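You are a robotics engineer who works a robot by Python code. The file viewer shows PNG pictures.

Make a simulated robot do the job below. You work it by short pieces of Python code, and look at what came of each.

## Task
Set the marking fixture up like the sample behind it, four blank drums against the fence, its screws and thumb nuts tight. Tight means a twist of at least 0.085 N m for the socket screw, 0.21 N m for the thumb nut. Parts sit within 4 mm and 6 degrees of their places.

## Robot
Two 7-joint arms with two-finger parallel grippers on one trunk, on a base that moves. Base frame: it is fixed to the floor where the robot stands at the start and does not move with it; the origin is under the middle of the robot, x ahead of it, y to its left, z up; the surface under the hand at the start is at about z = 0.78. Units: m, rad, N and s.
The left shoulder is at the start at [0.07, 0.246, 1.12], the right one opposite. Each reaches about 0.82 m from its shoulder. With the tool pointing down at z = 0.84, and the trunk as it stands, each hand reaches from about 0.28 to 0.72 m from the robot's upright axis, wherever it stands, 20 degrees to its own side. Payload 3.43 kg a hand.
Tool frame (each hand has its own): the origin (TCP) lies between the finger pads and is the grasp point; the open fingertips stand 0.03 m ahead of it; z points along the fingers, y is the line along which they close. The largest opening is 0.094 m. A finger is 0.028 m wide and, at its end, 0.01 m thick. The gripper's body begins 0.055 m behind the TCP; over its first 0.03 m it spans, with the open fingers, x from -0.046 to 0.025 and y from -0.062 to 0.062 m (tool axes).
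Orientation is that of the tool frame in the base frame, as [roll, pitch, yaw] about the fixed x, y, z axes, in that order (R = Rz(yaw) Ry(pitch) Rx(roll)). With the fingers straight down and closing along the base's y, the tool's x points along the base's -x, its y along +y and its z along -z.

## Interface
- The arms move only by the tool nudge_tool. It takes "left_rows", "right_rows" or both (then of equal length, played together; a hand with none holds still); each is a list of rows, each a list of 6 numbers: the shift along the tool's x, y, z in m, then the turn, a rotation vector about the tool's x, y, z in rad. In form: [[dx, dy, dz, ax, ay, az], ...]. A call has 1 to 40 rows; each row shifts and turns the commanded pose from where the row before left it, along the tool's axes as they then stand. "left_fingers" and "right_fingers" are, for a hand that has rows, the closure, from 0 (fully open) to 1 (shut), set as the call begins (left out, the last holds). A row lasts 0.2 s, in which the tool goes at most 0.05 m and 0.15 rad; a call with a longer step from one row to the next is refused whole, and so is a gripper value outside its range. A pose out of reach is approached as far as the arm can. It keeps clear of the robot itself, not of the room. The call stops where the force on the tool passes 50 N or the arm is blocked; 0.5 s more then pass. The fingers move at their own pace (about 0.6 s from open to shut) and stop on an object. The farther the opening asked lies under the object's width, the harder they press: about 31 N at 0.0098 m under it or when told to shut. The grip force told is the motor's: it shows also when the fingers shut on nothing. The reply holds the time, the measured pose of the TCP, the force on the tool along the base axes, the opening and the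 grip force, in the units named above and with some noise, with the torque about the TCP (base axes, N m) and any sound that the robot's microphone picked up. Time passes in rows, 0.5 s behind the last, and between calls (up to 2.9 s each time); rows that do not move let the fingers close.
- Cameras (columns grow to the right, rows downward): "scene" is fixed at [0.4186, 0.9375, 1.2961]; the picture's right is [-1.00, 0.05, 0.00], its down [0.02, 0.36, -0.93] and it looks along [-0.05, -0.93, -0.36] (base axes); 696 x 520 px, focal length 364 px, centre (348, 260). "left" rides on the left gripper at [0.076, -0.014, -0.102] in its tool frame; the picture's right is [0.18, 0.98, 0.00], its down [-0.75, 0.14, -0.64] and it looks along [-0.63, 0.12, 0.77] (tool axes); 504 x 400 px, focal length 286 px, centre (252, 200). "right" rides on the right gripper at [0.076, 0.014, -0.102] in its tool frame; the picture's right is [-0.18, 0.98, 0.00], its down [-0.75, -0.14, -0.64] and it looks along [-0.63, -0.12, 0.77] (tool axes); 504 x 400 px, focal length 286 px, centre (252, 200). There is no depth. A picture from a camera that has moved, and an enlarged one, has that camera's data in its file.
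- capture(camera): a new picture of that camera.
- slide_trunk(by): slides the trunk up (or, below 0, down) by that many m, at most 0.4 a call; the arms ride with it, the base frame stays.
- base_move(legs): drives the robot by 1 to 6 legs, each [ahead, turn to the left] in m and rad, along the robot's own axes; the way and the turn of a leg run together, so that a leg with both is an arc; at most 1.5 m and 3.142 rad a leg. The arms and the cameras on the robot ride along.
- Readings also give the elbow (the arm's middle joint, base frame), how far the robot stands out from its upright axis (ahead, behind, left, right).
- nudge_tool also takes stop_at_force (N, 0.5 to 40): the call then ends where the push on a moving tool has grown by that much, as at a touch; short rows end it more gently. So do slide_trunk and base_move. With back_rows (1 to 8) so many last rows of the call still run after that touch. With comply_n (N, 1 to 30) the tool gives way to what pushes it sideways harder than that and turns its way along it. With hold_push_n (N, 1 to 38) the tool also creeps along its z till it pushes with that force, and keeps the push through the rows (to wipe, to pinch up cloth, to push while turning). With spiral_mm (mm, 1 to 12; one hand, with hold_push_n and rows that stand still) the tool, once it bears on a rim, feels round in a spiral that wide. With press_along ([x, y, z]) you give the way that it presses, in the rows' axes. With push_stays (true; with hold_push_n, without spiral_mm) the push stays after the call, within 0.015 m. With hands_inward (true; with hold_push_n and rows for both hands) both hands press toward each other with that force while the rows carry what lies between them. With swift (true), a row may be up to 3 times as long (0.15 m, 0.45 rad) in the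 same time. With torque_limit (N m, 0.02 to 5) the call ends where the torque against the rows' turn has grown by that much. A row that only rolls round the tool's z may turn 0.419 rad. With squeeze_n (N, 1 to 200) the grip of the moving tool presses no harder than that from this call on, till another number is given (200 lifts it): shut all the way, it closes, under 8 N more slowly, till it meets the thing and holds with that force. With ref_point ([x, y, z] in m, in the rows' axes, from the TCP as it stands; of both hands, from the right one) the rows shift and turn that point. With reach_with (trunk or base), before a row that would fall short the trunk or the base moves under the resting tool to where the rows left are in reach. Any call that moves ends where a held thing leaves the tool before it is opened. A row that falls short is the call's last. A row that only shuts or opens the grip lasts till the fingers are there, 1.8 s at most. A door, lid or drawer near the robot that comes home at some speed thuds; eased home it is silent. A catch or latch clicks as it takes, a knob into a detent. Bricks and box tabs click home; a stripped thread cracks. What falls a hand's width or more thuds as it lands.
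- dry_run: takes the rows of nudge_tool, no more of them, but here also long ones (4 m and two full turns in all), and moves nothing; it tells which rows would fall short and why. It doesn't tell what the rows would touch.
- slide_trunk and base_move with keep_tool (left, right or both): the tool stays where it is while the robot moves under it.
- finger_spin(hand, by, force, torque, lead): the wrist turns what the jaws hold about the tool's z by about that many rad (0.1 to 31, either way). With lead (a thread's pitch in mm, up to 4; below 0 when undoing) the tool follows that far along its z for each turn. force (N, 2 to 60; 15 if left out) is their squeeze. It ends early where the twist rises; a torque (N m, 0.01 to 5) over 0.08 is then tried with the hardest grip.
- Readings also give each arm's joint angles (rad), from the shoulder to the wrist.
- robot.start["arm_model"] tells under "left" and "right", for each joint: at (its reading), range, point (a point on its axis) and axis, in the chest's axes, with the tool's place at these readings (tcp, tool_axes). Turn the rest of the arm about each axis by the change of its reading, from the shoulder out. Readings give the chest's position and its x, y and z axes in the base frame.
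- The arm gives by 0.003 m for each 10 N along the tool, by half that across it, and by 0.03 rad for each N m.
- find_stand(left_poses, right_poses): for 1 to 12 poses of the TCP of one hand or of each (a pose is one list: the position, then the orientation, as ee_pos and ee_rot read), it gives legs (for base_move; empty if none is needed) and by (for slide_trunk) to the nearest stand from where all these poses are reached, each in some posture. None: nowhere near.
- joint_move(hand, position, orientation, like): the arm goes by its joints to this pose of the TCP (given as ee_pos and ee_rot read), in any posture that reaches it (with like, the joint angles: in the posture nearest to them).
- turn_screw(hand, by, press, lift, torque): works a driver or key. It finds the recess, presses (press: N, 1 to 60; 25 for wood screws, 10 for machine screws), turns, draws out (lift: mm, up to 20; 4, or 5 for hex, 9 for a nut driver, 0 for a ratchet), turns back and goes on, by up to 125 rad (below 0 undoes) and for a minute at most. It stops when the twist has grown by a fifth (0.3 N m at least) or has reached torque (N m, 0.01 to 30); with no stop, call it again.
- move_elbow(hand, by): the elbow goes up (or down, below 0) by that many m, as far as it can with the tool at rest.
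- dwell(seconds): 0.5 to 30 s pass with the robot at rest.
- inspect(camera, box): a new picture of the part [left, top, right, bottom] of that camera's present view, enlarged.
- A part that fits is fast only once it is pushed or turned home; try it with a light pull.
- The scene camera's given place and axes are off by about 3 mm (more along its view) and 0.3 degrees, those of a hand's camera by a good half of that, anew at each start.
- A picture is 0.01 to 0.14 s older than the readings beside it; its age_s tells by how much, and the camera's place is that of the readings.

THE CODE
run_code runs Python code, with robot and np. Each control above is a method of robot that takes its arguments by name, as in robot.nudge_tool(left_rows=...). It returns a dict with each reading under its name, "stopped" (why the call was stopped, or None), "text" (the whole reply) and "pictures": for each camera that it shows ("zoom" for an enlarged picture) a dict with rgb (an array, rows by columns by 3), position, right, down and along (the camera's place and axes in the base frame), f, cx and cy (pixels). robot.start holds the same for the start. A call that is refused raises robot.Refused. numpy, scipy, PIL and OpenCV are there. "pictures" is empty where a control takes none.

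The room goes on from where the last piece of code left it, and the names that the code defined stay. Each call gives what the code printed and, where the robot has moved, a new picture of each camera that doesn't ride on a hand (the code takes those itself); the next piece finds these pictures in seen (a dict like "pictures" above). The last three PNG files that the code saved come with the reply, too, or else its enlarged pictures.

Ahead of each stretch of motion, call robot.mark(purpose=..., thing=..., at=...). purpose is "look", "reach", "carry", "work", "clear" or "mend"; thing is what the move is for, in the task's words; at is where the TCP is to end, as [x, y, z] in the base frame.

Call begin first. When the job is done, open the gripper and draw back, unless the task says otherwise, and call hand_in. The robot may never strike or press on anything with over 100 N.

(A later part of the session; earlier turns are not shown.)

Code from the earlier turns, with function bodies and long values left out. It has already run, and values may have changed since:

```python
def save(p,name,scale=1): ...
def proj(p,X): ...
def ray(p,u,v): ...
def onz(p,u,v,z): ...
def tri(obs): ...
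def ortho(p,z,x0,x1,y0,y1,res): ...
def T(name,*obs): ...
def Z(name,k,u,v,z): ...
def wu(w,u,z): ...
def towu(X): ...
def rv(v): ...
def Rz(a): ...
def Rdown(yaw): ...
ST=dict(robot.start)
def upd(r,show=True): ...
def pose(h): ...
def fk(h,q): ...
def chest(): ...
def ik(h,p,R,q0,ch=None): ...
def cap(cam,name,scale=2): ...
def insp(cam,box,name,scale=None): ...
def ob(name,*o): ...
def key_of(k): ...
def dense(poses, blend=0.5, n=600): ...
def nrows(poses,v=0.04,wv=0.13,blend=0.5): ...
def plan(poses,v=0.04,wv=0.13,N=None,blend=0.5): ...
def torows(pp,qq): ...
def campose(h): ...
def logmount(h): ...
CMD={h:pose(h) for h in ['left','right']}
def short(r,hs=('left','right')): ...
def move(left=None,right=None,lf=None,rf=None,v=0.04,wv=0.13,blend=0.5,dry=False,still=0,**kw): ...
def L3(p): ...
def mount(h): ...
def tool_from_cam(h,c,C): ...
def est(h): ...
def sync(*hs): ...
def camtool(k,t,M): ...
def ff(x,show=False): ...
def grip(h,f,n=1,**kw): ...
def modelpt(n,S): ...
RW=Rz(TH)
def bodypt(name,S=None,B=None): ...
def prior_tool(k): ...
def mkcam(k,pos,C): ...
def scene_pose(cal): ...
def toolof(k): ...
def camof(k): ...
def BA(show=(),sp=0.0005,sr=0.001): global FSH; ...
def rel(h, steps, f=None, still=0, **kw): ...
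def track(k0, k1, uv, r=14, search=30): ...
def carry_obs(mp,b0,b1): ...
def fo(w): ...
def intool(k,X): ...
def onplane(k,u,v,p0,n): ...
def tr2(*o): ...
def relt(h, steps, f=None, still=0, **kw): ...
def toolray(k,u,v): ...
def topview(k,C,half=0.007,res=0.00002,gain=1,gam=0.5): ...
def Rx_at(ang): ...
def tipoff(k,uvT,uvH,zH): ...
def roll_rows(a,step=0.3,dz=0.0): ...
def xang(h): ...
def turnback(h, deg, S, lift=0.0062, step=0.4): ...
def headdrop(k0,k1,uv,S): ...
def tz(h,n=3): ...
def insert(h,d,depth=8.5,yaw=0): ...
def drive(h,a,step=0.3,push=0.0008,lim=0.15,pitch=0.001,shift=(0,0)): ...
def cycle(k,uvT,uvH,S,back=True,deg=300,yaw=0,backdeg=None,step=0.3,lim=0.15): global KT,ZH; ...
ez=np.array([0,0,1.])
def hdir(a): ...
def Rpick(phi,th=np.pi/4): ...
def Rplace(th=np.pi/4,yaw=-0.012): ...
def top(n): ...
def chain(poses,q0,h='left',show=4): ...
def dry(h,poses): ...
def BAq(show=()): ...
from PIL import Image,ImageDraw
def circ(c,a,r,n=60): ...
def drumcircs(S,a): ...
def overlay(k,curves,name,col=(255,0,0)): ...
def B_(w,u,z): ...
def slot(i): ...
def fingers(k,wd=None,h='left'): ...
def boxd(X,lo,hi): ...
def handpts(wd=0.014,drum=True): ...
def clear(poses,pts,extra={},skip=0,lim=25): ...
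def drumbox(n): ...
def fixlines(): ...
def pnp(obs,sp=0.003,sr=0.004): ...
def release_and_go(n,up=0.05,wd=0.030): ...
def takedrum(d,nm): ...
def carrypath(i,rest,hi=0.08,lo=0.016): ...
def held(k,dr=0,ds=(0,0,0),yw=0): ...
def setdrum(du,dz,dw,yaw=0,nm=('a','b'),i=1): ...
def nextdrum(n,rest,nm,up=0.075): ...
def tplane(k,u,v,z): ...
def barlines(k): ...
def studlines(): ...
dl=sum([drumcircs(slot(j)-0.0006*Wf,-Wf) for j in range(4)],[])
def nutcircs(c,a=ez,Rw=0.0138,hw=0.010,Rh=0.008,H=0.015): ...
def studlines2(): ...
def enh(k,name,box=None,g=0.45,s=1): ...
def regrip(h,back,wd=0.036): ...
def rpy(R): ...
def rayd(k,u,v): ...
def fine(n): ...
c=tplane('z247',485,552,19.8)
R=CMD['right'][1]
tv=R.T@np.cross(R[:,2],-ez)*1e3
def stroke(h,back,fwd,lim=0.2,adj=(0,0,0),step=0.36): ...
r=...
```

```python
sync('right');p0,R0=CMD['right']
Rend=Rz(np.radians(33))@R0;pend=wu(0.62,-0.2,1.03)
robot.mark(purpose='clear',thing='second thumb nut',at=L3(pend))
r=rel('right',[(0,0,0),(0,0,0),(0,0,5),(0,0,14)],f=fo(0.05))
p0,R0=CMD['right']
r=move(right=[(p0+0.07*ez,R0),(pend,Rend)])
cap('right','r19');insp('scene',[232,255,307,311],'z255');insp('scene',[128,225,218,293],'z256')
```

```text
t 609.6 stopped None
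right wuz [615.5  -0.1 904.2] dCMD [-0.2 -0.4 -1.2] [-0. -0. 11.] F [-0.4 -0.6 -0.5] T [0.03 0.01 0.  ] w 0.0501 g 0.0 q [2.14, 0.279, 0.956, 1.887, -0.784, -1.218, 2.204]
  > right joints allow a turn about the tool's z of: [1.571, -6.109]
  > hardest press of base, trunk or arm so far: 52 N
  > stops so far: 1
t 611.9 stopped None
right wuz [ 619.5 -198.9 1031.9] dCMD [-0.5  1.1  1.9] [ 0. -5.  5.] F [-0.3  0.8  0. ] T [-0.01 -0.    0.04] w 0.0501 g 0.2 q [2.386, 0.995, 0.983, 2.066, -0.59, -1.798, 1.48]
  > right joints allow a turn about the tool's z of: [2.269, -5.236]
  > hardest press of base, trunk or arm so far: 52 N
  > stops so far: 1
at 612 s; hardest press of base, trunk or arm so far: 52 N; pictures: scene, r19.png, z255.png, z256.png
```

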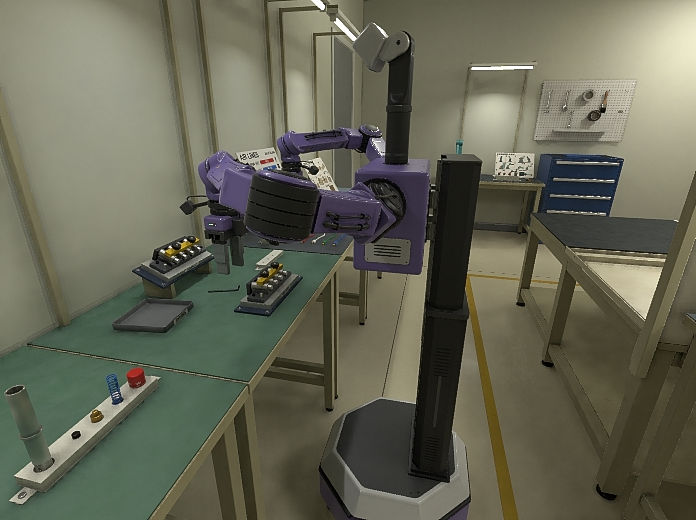

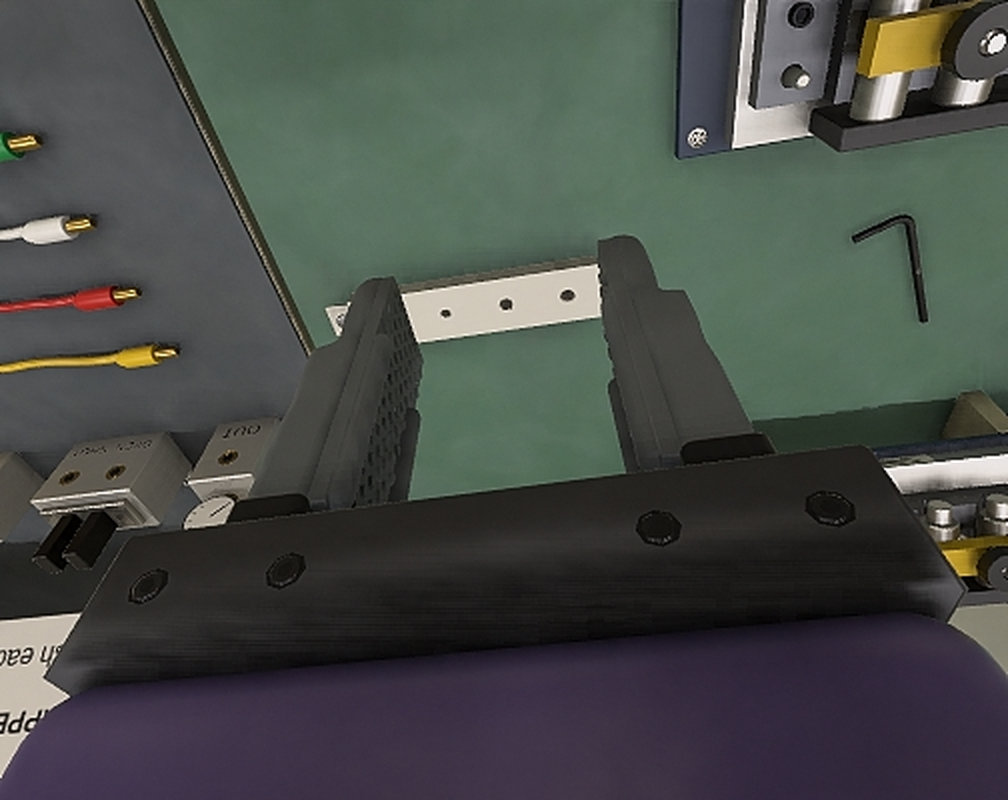

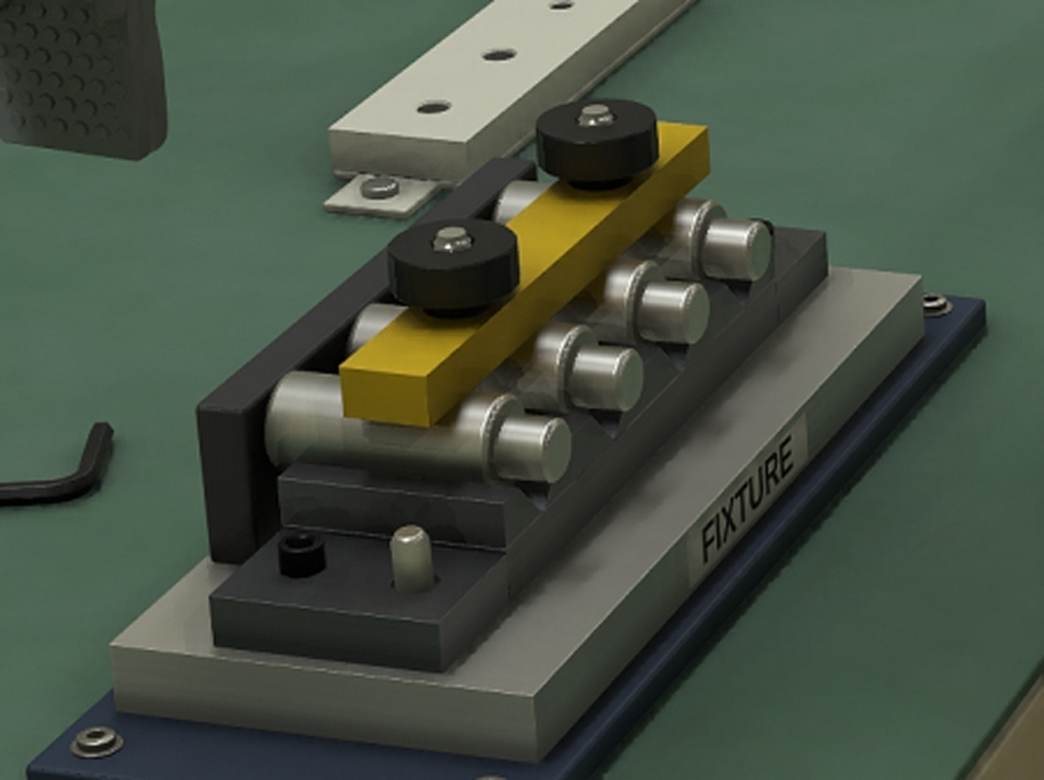

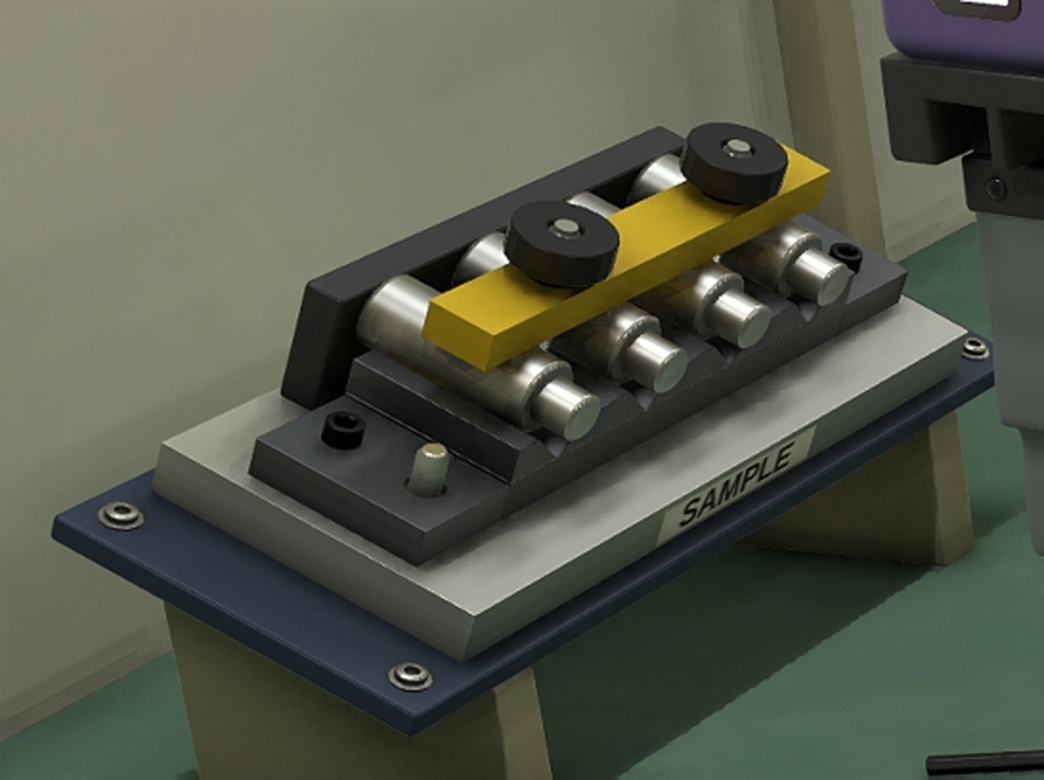

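```python
insp('scene',[240,262,305,311],'z257')
for uv in((511,400),(596,318),(672,244),(744,174)): print(uv,np.round(track('z204','z257',uv,r=16,search=12),2))
bl=[[B_(w,u,z) for w,u in((10,75),(-10,75),(-10,-75),(10,-75),(10,75))] for z in(853.6,)]
overlay('z257',dl+bl+fixlines()[2:3],'o1')
a=robot.start['pictures']['scene']['rgb'];b=robot.capture(camera='scene')['pictures']['scene']['rgb']
Image.fromarray(np.vstack([a[205:400,90:380],b[205:400,90:380]])).resize((870,1170),Image.LANCZOS).save('o2.png')
insp('right',[330,0,504,138],'z258')
for h in('left','right'): print(h,(towu(pose(h)[0])*1e3).round(0),ST[h+'_width'])
```

```text
(511, 400) [512.05 401.08   0.98]
(596, 318) [598.75 314.85   0.96]
(672, 244) [672.02 244.87   0.98]
(744, 174) [744.14 174.59   0.99]
left [ 589.  300. 1000.] 0.0456
right [ 620. -199. 1032.] 0.0501
at 612 s; hardest press of base, trunk or arm so far: 52 N; pictures: o1.png, o2.png, z258.png
```

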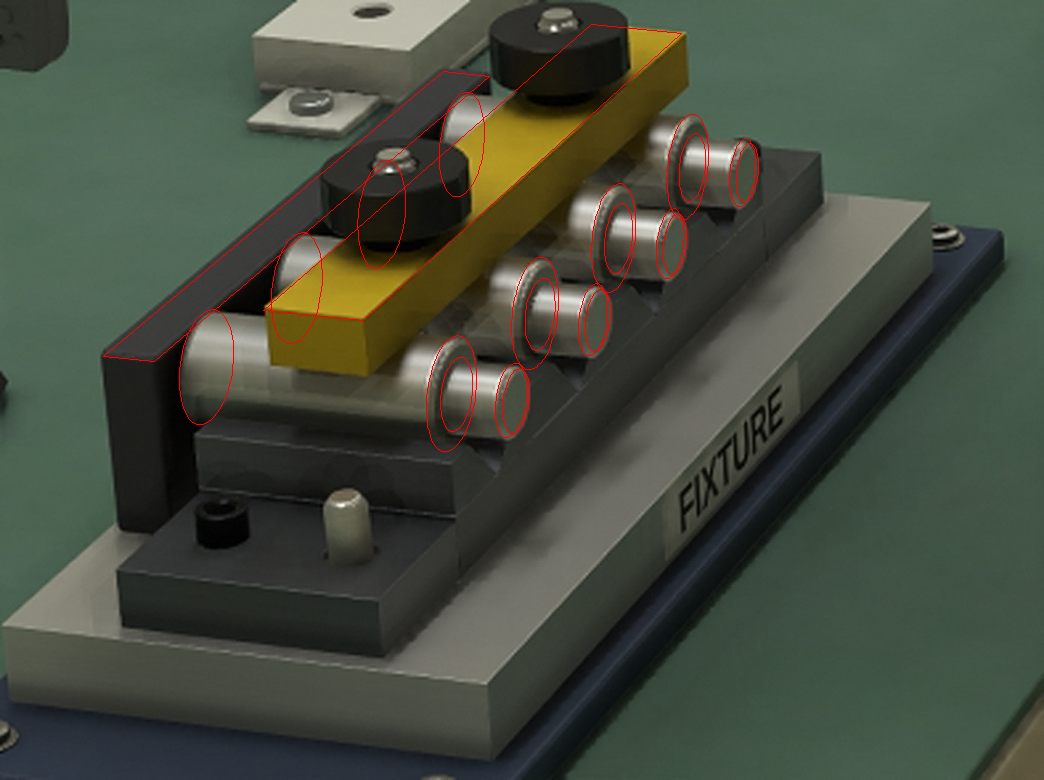

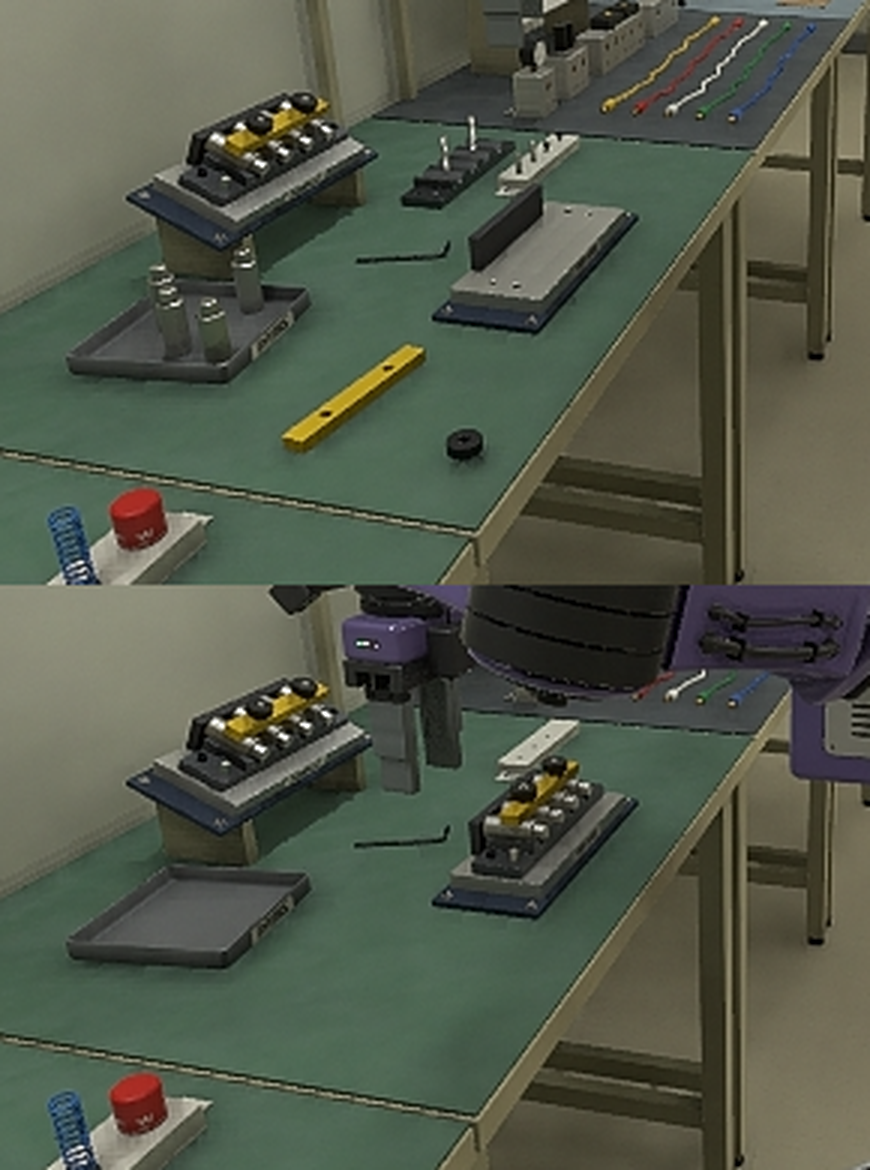

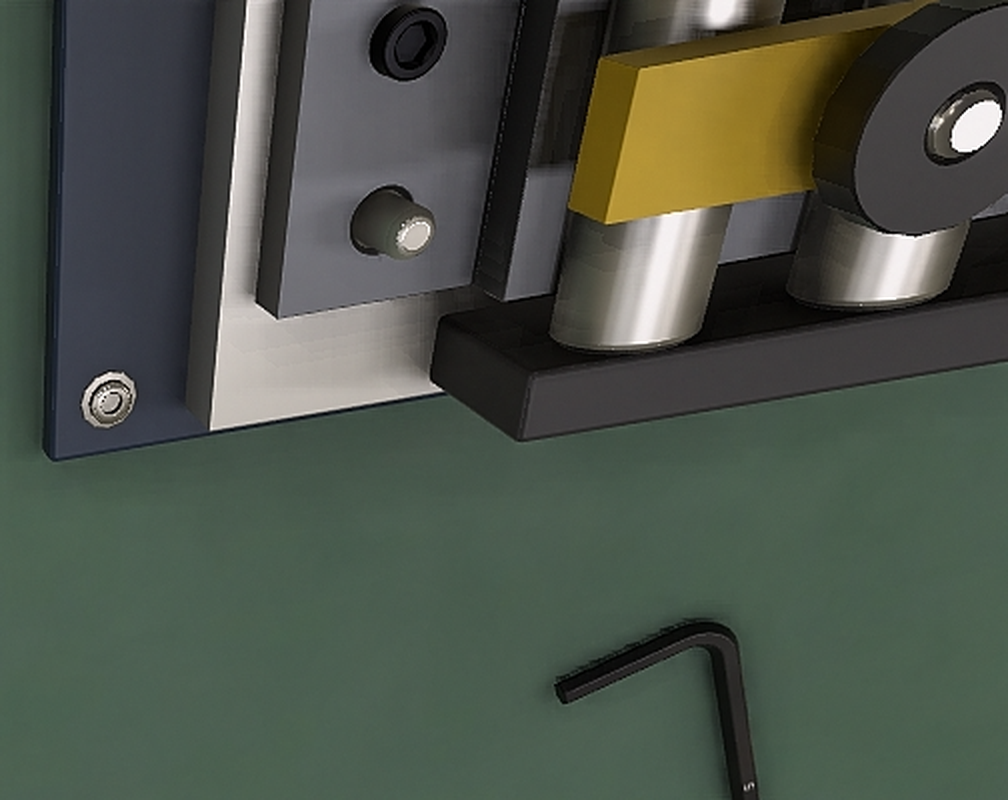

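Request:
hand_in()

```text
Handed in.
```

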